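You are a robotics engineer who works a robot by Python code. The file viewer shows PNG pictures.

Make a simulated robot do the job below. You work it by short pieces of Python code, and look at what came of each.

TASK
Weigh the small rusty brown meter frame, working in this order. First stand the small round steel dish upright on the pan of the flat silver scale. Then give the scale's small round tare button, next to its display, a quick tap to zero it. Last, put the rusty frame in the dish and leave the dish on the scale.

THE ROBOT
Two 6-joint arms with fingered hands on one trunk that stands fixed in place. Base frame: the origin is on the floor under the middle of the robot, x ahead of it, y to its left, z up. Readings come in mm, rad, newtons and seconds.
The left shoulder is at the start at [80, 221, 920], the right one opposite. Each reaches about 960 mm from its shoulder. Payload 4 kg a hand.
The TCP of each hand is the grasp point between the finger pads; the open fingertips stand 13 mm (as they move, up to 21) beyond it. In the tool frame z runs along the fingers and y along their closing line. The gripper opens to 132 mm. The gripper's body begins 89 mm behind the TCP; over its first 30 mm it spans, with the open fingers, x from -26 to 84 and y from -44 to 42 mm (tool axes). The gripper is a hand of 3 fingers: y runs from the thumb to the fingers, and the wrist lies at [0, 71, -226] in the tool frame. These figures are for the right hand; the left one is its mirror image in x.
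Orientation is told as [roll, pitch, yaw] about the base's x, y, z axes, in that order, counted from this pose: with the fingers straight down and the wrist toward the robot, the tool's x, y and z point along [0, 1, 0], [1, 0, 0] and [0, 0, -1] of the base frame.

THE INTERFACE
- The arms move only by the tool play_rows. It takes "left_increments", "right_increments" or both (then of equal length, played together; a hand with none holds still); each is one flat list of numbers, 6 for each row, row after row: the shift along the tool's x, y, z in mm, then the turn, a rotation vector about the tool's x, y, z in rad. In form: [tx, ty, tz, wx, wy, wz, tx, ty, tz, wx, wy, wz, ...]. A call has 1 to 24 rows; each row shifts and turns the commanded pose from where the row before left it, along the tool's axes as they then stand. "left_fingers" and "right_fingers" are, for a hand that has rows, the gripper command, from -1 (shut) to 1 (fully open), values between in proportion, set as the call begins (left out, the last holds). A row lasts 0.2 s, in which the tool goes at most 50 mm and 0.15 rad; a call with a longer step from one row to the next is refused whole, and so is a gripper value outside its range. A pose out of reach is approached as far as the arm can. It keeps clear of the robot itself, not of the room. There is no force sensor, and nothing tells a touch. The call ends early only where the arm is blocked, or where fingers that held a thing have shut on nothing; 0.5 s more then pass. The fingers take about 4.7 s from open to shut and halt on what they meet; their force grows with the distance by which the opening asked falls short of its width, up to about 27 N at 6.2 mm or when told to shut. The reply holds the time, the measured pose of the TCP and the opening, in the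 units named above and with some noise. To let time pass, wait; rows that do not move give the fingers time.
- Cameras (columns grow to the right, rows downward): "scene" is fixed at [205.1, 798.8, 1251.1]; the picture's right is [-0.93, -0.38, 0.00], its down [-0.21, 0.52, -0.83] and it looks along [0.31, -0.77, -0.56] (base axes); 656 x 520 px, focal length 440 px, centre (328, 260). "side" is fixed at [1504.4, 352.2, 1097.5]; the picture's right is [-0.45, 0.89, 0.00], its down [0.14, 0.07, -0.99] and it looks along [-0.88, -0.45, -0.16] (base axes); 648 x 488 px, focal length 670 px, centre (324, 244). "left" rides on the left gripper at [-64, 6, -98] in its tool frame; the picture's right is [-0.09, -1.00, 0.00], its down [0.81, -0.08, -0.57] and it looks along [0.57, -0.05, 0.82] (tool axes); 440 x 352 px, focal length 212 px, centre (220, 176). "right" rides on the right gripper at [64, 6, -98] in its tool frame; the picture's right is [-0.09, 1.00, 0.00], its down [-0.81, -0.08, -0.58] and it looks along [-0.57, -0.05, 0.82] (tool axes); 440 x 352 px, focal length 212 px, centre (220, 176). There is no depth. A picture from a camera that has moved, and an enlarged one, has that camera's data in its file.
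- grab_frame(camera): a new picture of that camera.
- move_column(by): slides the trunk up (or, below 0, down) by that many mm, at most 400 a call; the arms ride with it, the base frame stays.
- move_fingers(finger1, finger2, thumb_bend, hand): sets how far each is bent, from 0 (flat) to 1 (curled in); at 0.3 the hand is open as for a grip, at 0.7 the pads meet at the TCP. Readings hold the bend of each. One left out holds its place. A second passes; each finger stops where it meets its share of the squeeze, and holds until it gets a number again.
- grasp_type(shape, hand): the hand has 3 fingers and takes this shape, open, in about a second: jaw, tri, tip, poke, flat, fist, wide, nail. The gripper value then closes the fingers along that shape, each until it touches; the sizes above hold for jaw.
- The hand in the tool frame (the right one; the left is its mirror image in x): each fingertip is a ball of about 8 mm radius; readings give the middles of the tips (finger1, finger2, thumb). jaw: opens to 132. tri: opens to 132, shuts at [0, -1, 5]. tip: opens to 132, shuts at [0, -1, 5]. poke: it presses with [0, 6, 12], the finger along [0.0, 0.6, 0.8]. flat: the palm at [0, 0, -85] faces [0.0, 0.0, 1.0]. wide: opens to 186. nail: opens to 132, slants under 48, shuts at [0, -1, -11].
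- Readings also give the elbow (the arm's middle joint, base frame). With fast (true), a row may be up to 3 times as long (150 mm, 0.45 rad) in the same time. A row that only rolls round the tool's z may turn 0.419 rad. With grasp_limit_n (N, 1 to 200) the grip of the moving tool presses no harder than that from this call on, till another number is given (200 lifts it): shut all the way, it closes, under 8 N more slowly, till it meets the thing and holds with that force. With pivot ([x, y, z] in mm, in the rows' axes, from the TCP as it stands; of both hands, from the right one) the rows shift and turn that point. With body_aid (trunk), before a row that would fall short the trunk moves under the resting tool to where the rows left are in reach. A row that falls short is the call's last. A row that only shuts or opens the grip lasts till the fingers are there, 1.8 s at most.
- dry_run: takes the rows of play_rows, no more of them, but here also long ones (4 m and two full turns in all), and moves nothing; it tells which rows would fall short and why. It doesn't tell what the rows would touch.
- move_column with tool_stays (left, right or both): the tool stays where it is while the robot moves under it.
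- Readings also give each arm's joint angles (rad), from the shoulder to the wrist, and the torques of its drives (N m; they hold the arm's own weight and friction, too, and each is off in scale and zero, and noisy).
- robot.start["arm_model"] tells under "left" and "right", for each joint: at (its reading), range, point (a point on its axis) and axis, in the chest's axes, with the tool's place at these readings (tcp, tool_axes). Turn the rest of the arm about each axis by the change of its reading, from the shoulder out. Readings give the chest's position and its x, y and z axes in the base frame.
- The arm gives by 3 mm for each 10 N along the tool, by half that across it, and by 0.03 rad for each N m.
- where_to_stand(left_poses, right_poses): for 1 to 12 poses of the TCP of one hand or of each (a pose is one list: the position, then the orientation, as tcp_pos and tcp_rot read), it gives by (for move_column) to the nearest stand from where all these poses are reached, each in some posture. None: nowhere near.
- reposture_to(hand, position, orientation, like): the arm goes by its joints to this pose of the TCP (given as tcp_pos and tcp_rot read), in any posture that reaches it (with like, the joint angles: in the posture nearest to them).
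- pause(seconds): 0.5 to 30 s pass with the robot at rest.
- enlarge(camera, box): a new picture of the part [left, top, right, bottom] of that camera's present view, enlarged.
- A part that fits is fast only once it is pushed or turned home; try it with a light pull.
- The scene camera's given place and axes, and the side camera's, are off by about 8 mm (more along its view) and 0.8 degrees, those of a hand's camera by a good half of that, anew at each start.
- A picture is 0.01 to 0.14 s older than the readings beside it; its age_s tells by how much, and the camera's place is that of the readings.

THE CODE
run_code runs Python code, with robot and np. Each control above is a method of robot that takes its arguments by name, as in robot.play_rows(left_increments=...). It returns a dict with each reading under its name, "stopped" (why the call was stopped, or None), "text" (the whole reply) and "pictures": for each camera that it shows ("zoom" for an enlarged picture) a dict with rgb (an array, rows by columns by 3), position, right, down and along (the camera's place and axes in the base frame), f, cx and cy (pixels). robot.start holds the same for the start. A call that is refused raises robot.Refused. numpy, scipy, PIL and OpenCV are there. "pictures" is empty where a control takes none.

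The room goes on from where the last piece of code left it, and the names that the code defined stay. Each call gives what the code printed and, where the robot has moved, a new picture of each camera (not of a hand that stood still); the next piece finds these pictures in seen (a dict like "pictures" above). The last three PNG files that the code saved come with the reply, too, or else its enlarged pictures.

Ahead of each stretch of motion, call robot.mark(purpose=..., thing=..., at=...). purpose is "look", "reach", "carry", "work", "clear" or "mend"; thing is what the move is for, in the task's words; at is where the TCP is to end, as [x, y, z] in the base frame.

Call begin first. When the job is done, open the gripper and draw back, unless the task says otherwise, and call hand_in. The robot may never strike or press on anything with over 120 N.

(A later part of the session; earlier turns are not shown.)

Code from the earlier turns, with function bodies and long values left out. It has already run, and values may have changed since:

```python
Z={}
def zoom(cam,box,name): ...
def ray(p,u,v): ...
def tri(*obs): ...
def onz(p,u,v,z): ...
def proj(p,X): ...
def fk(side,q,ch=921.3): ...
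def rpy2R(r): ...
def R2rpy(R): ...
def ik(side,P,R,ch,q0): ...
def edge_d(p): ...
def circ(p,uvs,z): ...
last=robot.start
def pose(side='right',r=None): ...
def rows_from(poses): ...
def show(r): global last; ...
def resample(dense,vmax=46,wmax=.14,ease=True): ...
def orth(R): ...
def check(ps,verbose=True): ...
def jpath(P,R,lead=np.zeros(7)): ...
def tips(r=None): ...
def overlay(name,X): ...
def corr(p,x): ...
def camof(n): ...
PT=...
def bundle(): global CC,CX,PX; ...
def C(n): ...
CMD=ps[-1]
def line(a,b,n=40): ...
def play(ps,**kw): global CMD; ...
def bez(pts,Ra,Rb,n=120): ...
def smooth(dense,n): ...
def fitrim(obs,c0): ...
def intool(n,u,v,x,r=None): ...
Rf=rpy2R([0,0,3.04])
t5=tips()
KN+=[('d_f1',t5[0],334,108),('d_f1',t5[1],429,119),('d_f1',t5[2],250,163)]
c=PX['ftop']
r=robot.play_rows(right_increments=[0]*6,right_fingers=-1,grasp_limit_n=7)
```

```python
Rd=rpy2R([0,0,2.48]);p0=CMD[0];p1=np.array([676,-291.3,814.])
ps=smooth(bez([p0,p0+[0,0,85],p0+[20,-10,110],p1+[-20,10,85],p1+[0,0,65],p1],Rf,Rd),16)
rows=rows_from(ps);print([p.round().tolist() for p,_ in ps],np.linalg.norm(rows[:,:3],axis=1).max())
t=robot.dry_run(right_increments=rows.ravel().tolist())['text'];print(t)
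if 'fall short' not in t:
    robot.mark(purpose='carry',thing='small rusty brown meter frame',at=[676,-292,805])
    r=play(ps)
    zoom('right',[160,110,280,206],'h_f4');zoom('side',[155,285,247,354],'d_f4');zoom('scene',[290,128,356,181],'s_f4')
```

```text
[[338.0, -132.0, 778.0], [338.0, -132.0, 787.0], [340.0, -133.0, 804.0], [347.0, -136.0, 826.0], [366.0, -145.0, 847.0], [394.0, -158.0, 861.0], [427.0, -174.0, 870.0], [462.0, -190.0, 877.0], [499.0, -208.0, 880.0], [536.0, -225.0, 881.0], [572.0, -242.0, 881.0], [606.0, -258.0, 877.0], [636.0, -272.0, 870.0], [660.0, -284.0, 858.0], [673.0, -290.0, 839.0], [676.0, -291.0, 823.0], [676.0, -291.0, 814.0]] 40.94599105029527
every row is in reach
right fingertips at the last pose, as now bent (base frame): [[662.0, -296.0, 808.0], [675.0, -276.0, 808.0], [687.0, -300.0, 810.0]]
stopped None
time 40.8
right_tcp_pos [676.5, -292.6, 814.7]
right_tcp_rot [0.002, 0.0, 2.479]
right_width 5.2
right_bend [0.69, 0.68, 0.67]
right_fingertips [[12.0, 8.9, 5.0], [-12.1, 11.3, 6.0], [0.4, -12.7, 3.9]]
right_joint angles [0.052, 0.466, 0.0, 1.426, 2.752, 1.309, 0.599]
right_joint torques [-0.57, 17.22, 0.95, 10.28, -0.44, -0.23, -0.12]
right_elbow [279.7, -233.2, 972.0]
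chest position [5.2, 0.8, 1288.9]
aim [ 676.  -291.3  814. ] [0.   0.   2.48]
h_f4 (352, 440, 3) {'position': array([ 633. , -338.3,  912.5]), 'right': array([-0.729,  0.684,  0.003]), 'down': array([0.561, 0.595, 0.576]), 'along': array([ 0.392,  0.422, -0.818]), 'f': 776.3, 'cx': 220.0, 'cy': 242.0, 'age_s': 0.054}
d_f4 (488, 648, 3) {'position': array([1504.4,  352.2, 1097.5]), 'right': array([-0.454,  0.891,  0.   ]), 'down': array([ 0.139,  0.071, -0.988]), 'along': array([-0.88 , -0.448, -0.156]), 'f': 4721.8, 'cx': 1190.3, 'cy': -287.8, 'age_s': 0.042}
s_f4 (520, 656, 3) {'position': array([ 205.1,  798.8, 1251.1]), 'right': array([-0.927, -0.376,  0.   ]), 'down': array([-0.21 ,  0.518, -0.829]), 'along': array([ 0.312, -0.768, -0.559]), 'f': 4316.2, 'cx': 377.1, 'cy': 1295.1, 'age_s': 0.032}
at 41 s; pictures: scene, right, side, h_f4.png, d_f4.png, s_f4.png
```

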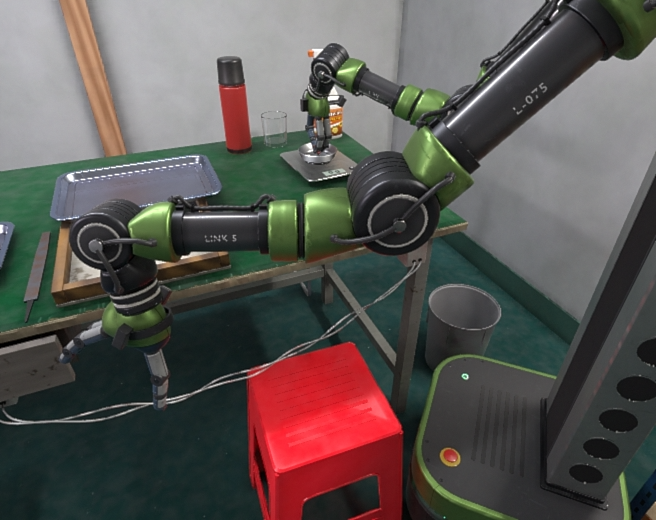

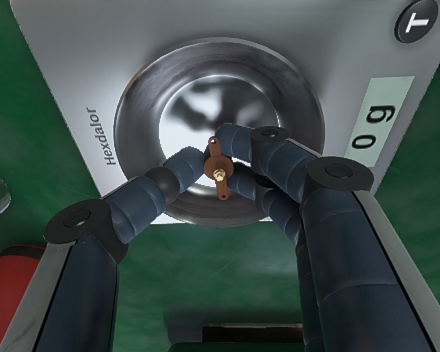

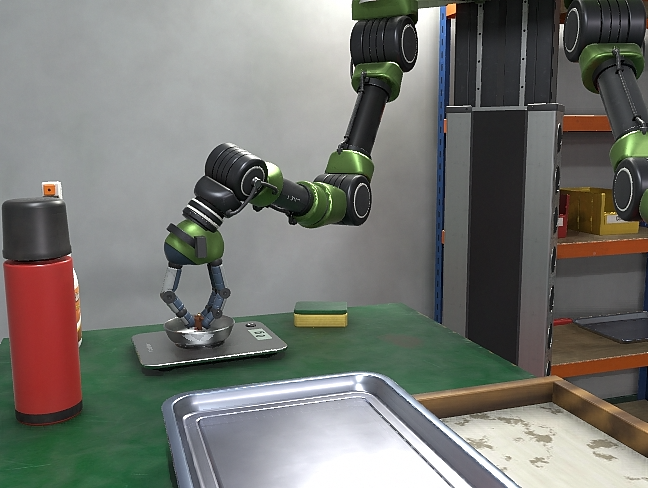

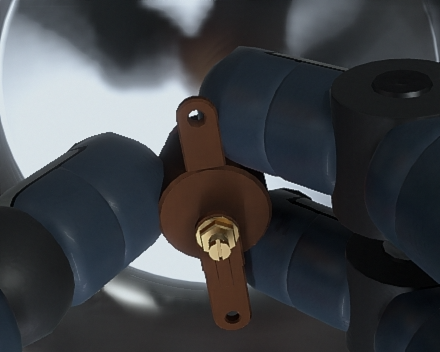

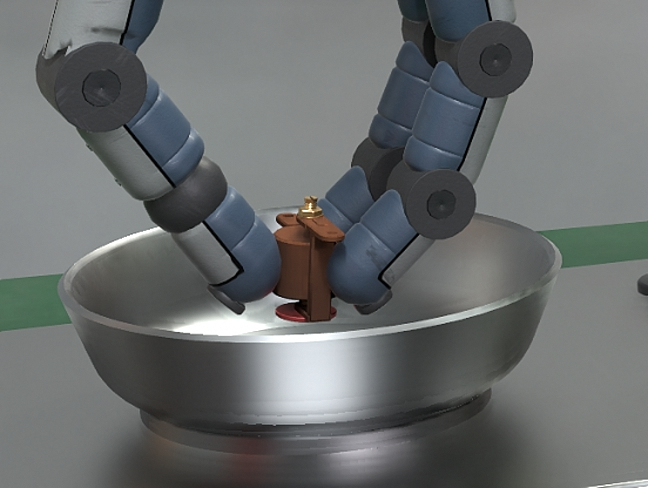

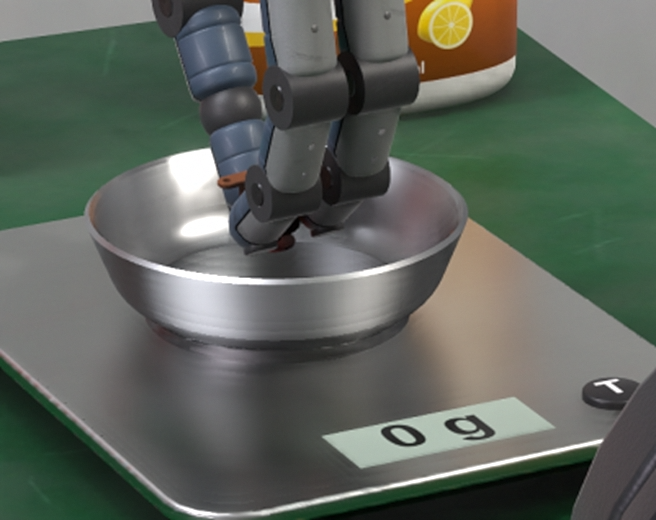

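```python
Z['h6']=seen['right']
for z in [784,786,788]: print(z,circ(C('h6'),[(159,130),(219,75),(278,120),(176,92),(262,92)],z))
print(intool('d_f4',305,314,-1))
robot.mark(purpose='carry',thing='small rusty brown meter frame',at=[676,-292,804])
r=play([CMD]+[(np.array([676,-291.3,z]),Rd) for z in [809,805.5,803.7]])
zoom('side',[165,285,285,375],'d_f5');zoom('scene',[290,128,356,181],'s_f5')
```

```text
784 (array([ 675.4, -288.3,   38. ]), np.float64(0.0))
786 (array([ 674.7, -289. ,   37.4]), np.float64(0.0))
788 (array([ 674.1, -289.6,   36.7]), np.float64(0.0))
[-1.     0.154 15.481]
stopped None
time 41.8
right_tcp_pos [677.2, -291.3, 804.4]
right_tcp_rot [0.004, 0.0, 2.478]
right_width 5.2
right_bend [0.69, 0.68, 0.67]
right_fingertips [[12.0, 8.9, 5.0], [-12.1, 11.3, 6.0], [0.4, -12.7, 3.9]]
right_joint angles [0.051, 0.461, 0.0, 1.405, 2.747, 1.285, 0.611]
right_joint torques [-0.08, 16.59, 0.91, 10.5, -0.46, -0.39, -0.13]
right_elbow [278.1, -230.1, 970.1]
chest position [5.3, 0.9, 1288.9]
aim [ 676.  -291.3  803.7] [0.   0.   2.48]
d_f5 (488, 648, 3) {'position': array([1504.4,  352.2, 1097.5]), 'right': array([-0.454,  0.891,  0.   ]), 'down': array([ 0.139,  0.071, -0.988]), 'along': array([-0.88 , -0.448, -0.156]), 'f': 3620.1, 'cx': 858.6, 'cy': -220.4, 'age_s': 0.042}
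s_f5 (520, 656, 3) {'position': array([ 205.1,  798.8, 1251.1]), 'right': array([-0.927, -0.376,  0.   ]), 'down': array([-0.21 ,  0.518, -0.829]), 'along': array([ 0.312, -0.768, -0.559]), 'f': 4316.2, 'cx': 377.1, 'cy': 1295.1, 'age_s': 0.032}
at 42 s; pictures: scene, right, side, d_f5.png, s_f5.png
```

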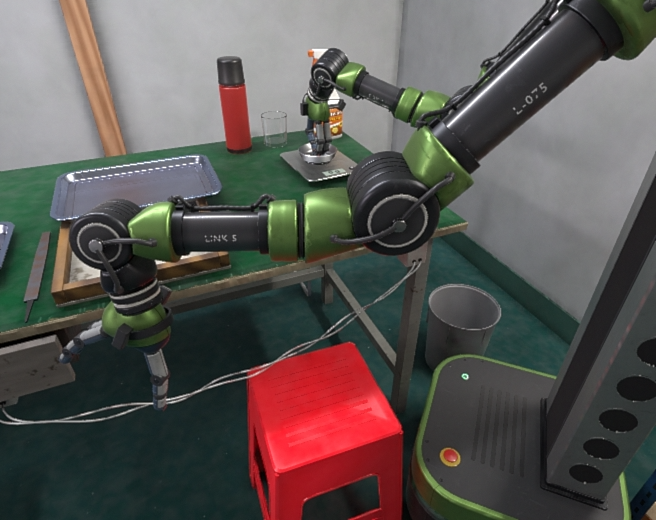

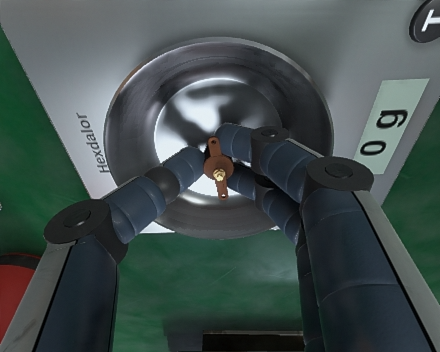

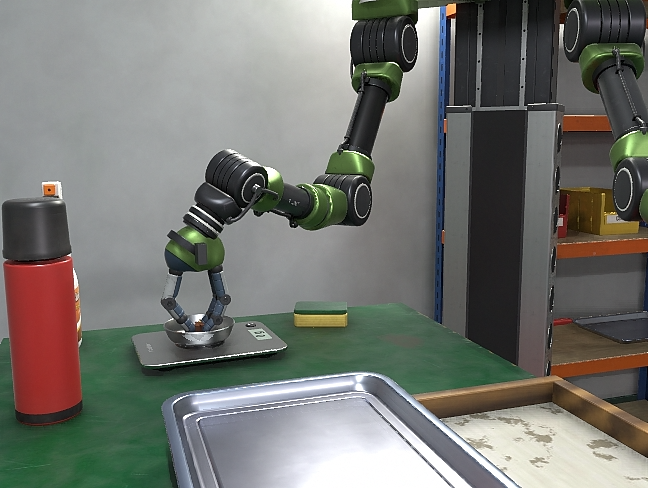

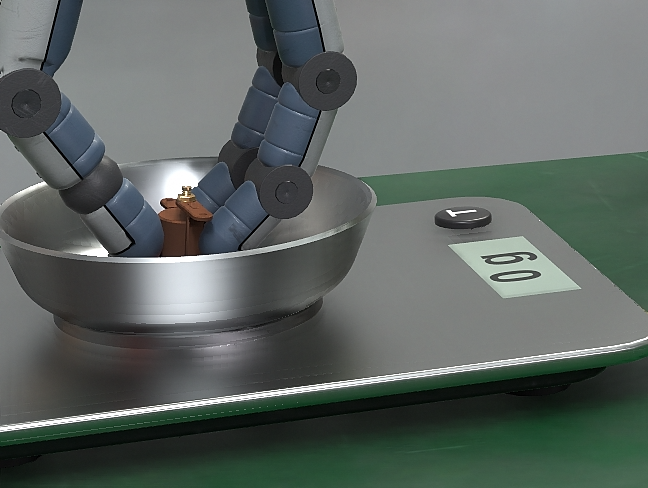

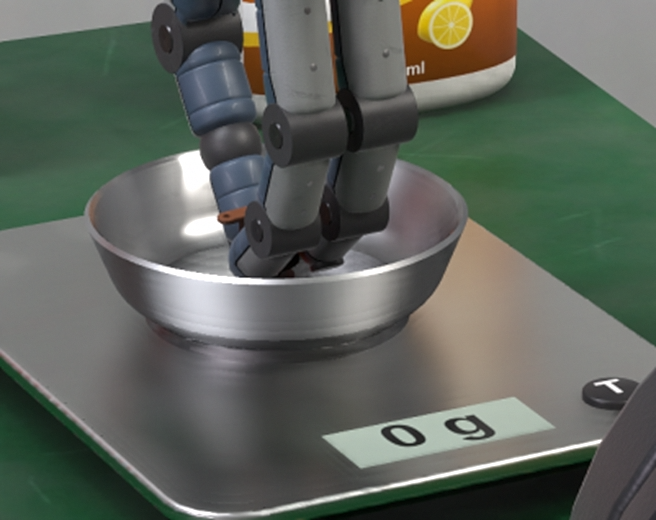

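```python
robot.mark(purpose='carry',thing='small rusty brown meter frame',at=[677,-291,802])
r=play([CMD,(np.array([676,-291.3,801.8]),Rd)])
zoom('side',[165,285,285,375],'d_f6');zoom('right',[160,110,280,206],'h_f6')
```

```text
stopped None
time 42.3
right_tcp_pos [678.2, -292.0, 803.9]
right_tcp_rot [0.004, 0.0, 2.478]
right_width 5.2
right_bend [0.69, 0.68, 0.67]
right_fingertips [[12.0, 8.9, 5.0], [-12.1, 11.3, 6.0], [0.4, -12.7, 3.9]]
right_joint angles [0.052, 0.461, 0.0, 1.398, 2.747, 1.279, 0.611]
right_joint torques [0.21, 17.12, 1.09, 10.13, -0.34, -0.3, -0.08]
right_elbow [280.3, -228.6, 969.5]
chest position [5.2, 0.9, 1289.0]
aim [ 676.  -291.3  801.8] [0.   0.   2.48]
d_f6 (488, 648, 3) {'position': array([1504.4,  352.2, 1097.5]), 'right': array([-0.454,  0.891,  0.   ]), 'down': array([ 0.139,  0.071, -0.988]), 'along': array([-0.88 , -0.448, -0.156]), 'f': 3620.1, 'cx': 858.6, 'cy': -220.4, 'age_s': 0.042}
h_f6 (352, 440, 3) {'position': array([ 632.2, -340.2,  899.9]), 'right': array([-0.728,  0.686,  0.002]), 'down': array([0.562, 0.595, 0.574]), 'along': array([ 0.393,  0.419, -0.819]), 'f': 776.3, 'cx': 220.0, 'cy': 242.0, 'age_s': 0.054}
at 42 s; pictures: scene, side, d_f6.png, h_f6.png
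```

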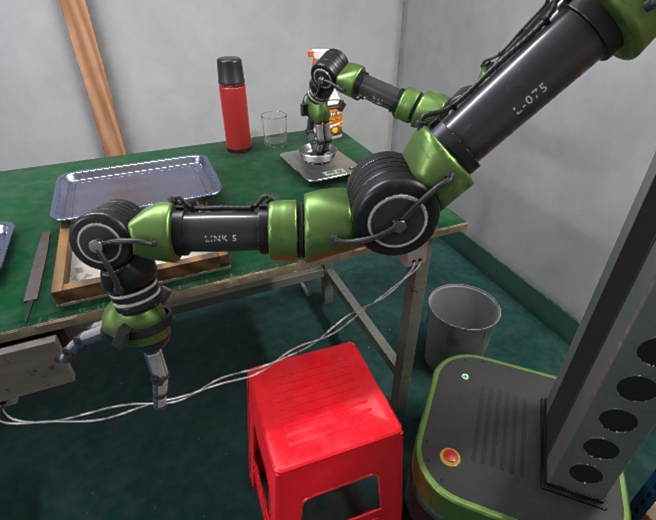

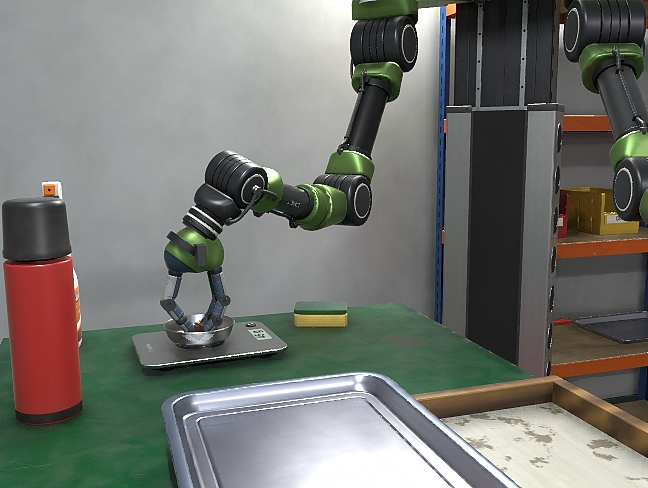

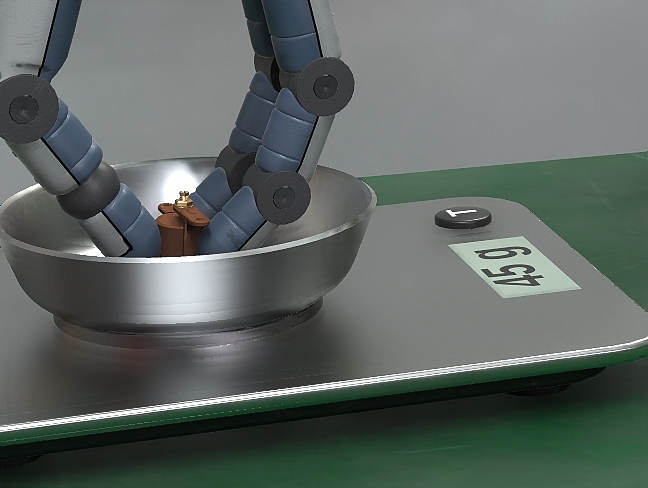

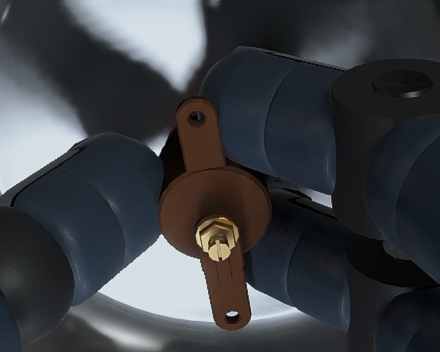

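```python
p0=CMD[0];p1=np.array([610,-250,935.])
robot.mark(purpose='clear',thing='small rusty brown meter frame',at=p1.tolist())
r=robot.play_rows(right_increments=[0]*6,right_fingers=-0.52);show(r)
assert r['right_width']>26
ps=smooth(bez([p0,p0+[0,0,70],p0+[0,0,110],p1],Rd,Rd),7);print([p.round().tolist() for p,_ in ps])
r=play(ps)
zoom('side',[155,285,295,390],'d_e');zoom('scene',[290,128,356,181],'s_e');zoom('right',[60,50,280,226],'h_e')
```

```text
stopped None
time 43.7
right_tcp_pos [678.2, -292.0, 803.5]
right_tcp_rot [0.004, 0.0, 2.478]
right_width 31.4
right_bend [0.6, 0.6, 0.61]
right_fingertips [[12.0, 23.7, 6.1], [-11.3, 24.4, 4.6], [-0.4, -26.3, 3.7]]
right_joint angles [0.052, 0.461, 0.0, 1.398, 2.747, 1.279, 0.613]
right_joint torques [-0.15, 16.92, 1.0, 10.53, -0.36, -0.22, -0.16]
right_elbow [280.3, -228.6, 969.5]
chest position [5.2, 0.9, 1288.9]
[[676.0, -291.0, 802.0], [676.0, -291.0, 814.0], [676.0, -291.0, 838.0], [672.0, -289.0, 870.0], [660.0, -281.0, 901.0], [639.0, -268.0, 921.0], [620.0, -256.0, 931.0], [610.0, -250.0, 935.0]]
stopped None
time 45.6
right_tcp_pos [610.5, -250.9, 934.8]
right_tcp_rot [0.002, 0.0, 2.478]
right_width 31.5
right_bend [0.6, 0.6, 0.61]
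right_fingertips [[12.0, 23.7, 6.1], [-11.3, 24.4, 4.6], [-0.4, -26.3, 3.7]]
right_joint angles [-0.028, 0.428, 0.0, 1.866, 2.716, 1.707, 0.506]
right_joint torques [-0.51, 15.52, 1.05, 8.46, -0.4, -0.27, -0.16]
right_elbow [269.2, -216.4, 966.7]
chest position [5.0, 1.0, 1288.9]
aim [ 610. -250.  935.] [0.   0.   2.48]
d_e (488, 648, 3) {'position': array([1504.4,  352.2, 1097.5]), 'right': array([-0.454,  0.891,  0.   ]), 'down': array([ 0.139,  0.071, -0.988]), 'along': array([-0.88 , -0.448, -0.156]), 'f': 3102.9, 'cx': 782.2, 'cy': -188.8, 'age_s': 0.042}
s_e (520, 656, 3) {'position': array([ 205.1,  798.8, 1251.1]), 'right': array([-0.927, -0.376,  0.   ]), 'down': array([-0.21 ,  0.518, -0.829]), 'along': array([ 0.312, -0.768, -0.559]), 'f': 4316.2, 'cx': 377.1, 'cy': 1295.1, 'age_s': 0.032}
h_e (352, 440, 3) {'position': array([ 566.2, -297.6, 1031.4]), 'right': array([-0.727,  0.687,  0.002]), 'down': array([0.563, 0.594, 0.575]), 'along': array([ 0.394,  0.419, -0.818]), 'f': 423.4, 'cx': 320.0, 'cy': 252.0, 'age_s': 0.054}
at 46 s; pictures: scene, right, side, d_e.png, s_e.png, h_e.png
```

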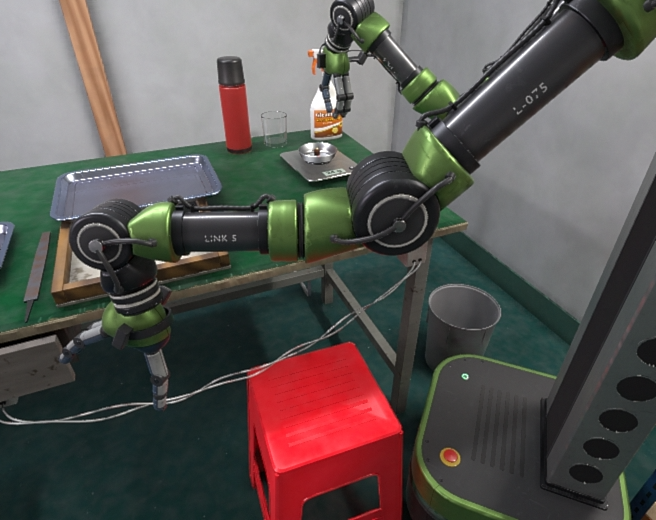

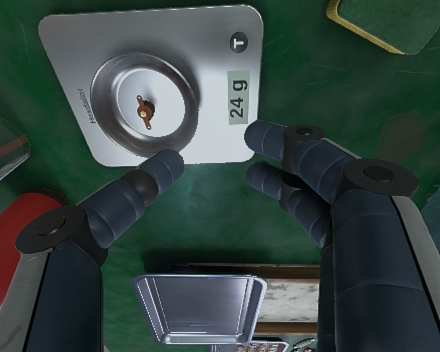

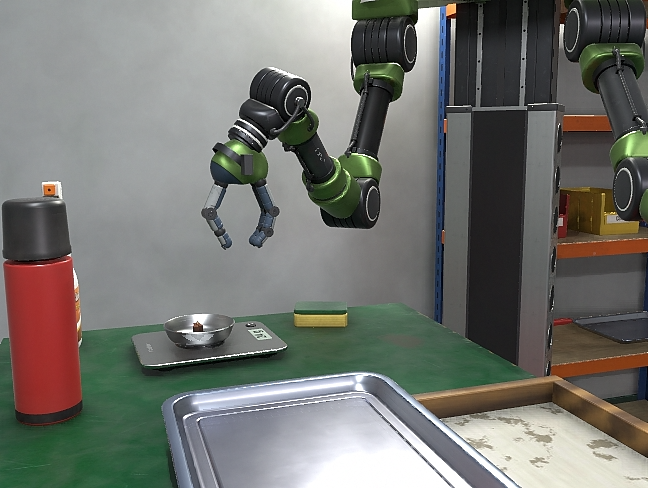

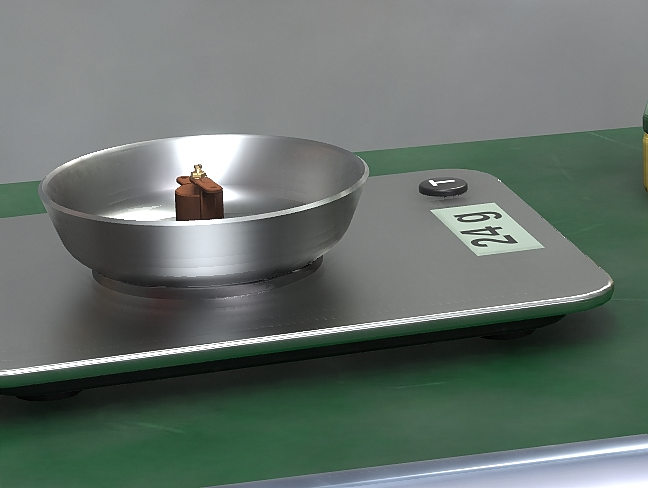

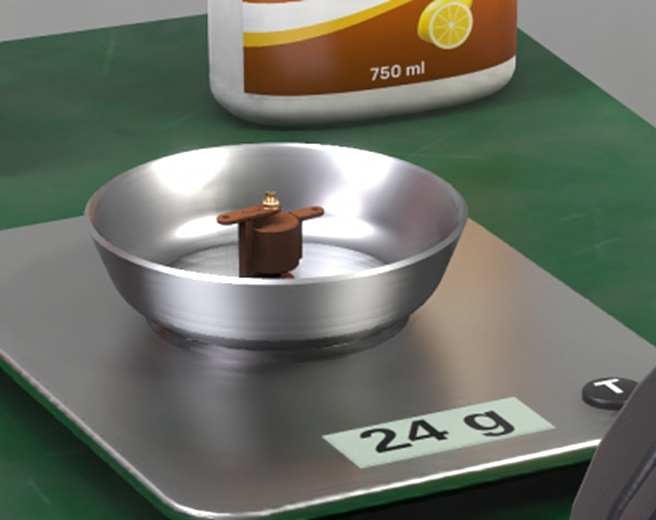

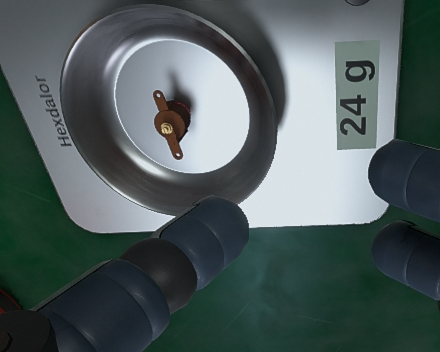

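Request:
hand_in()

```text
Handed in.
```

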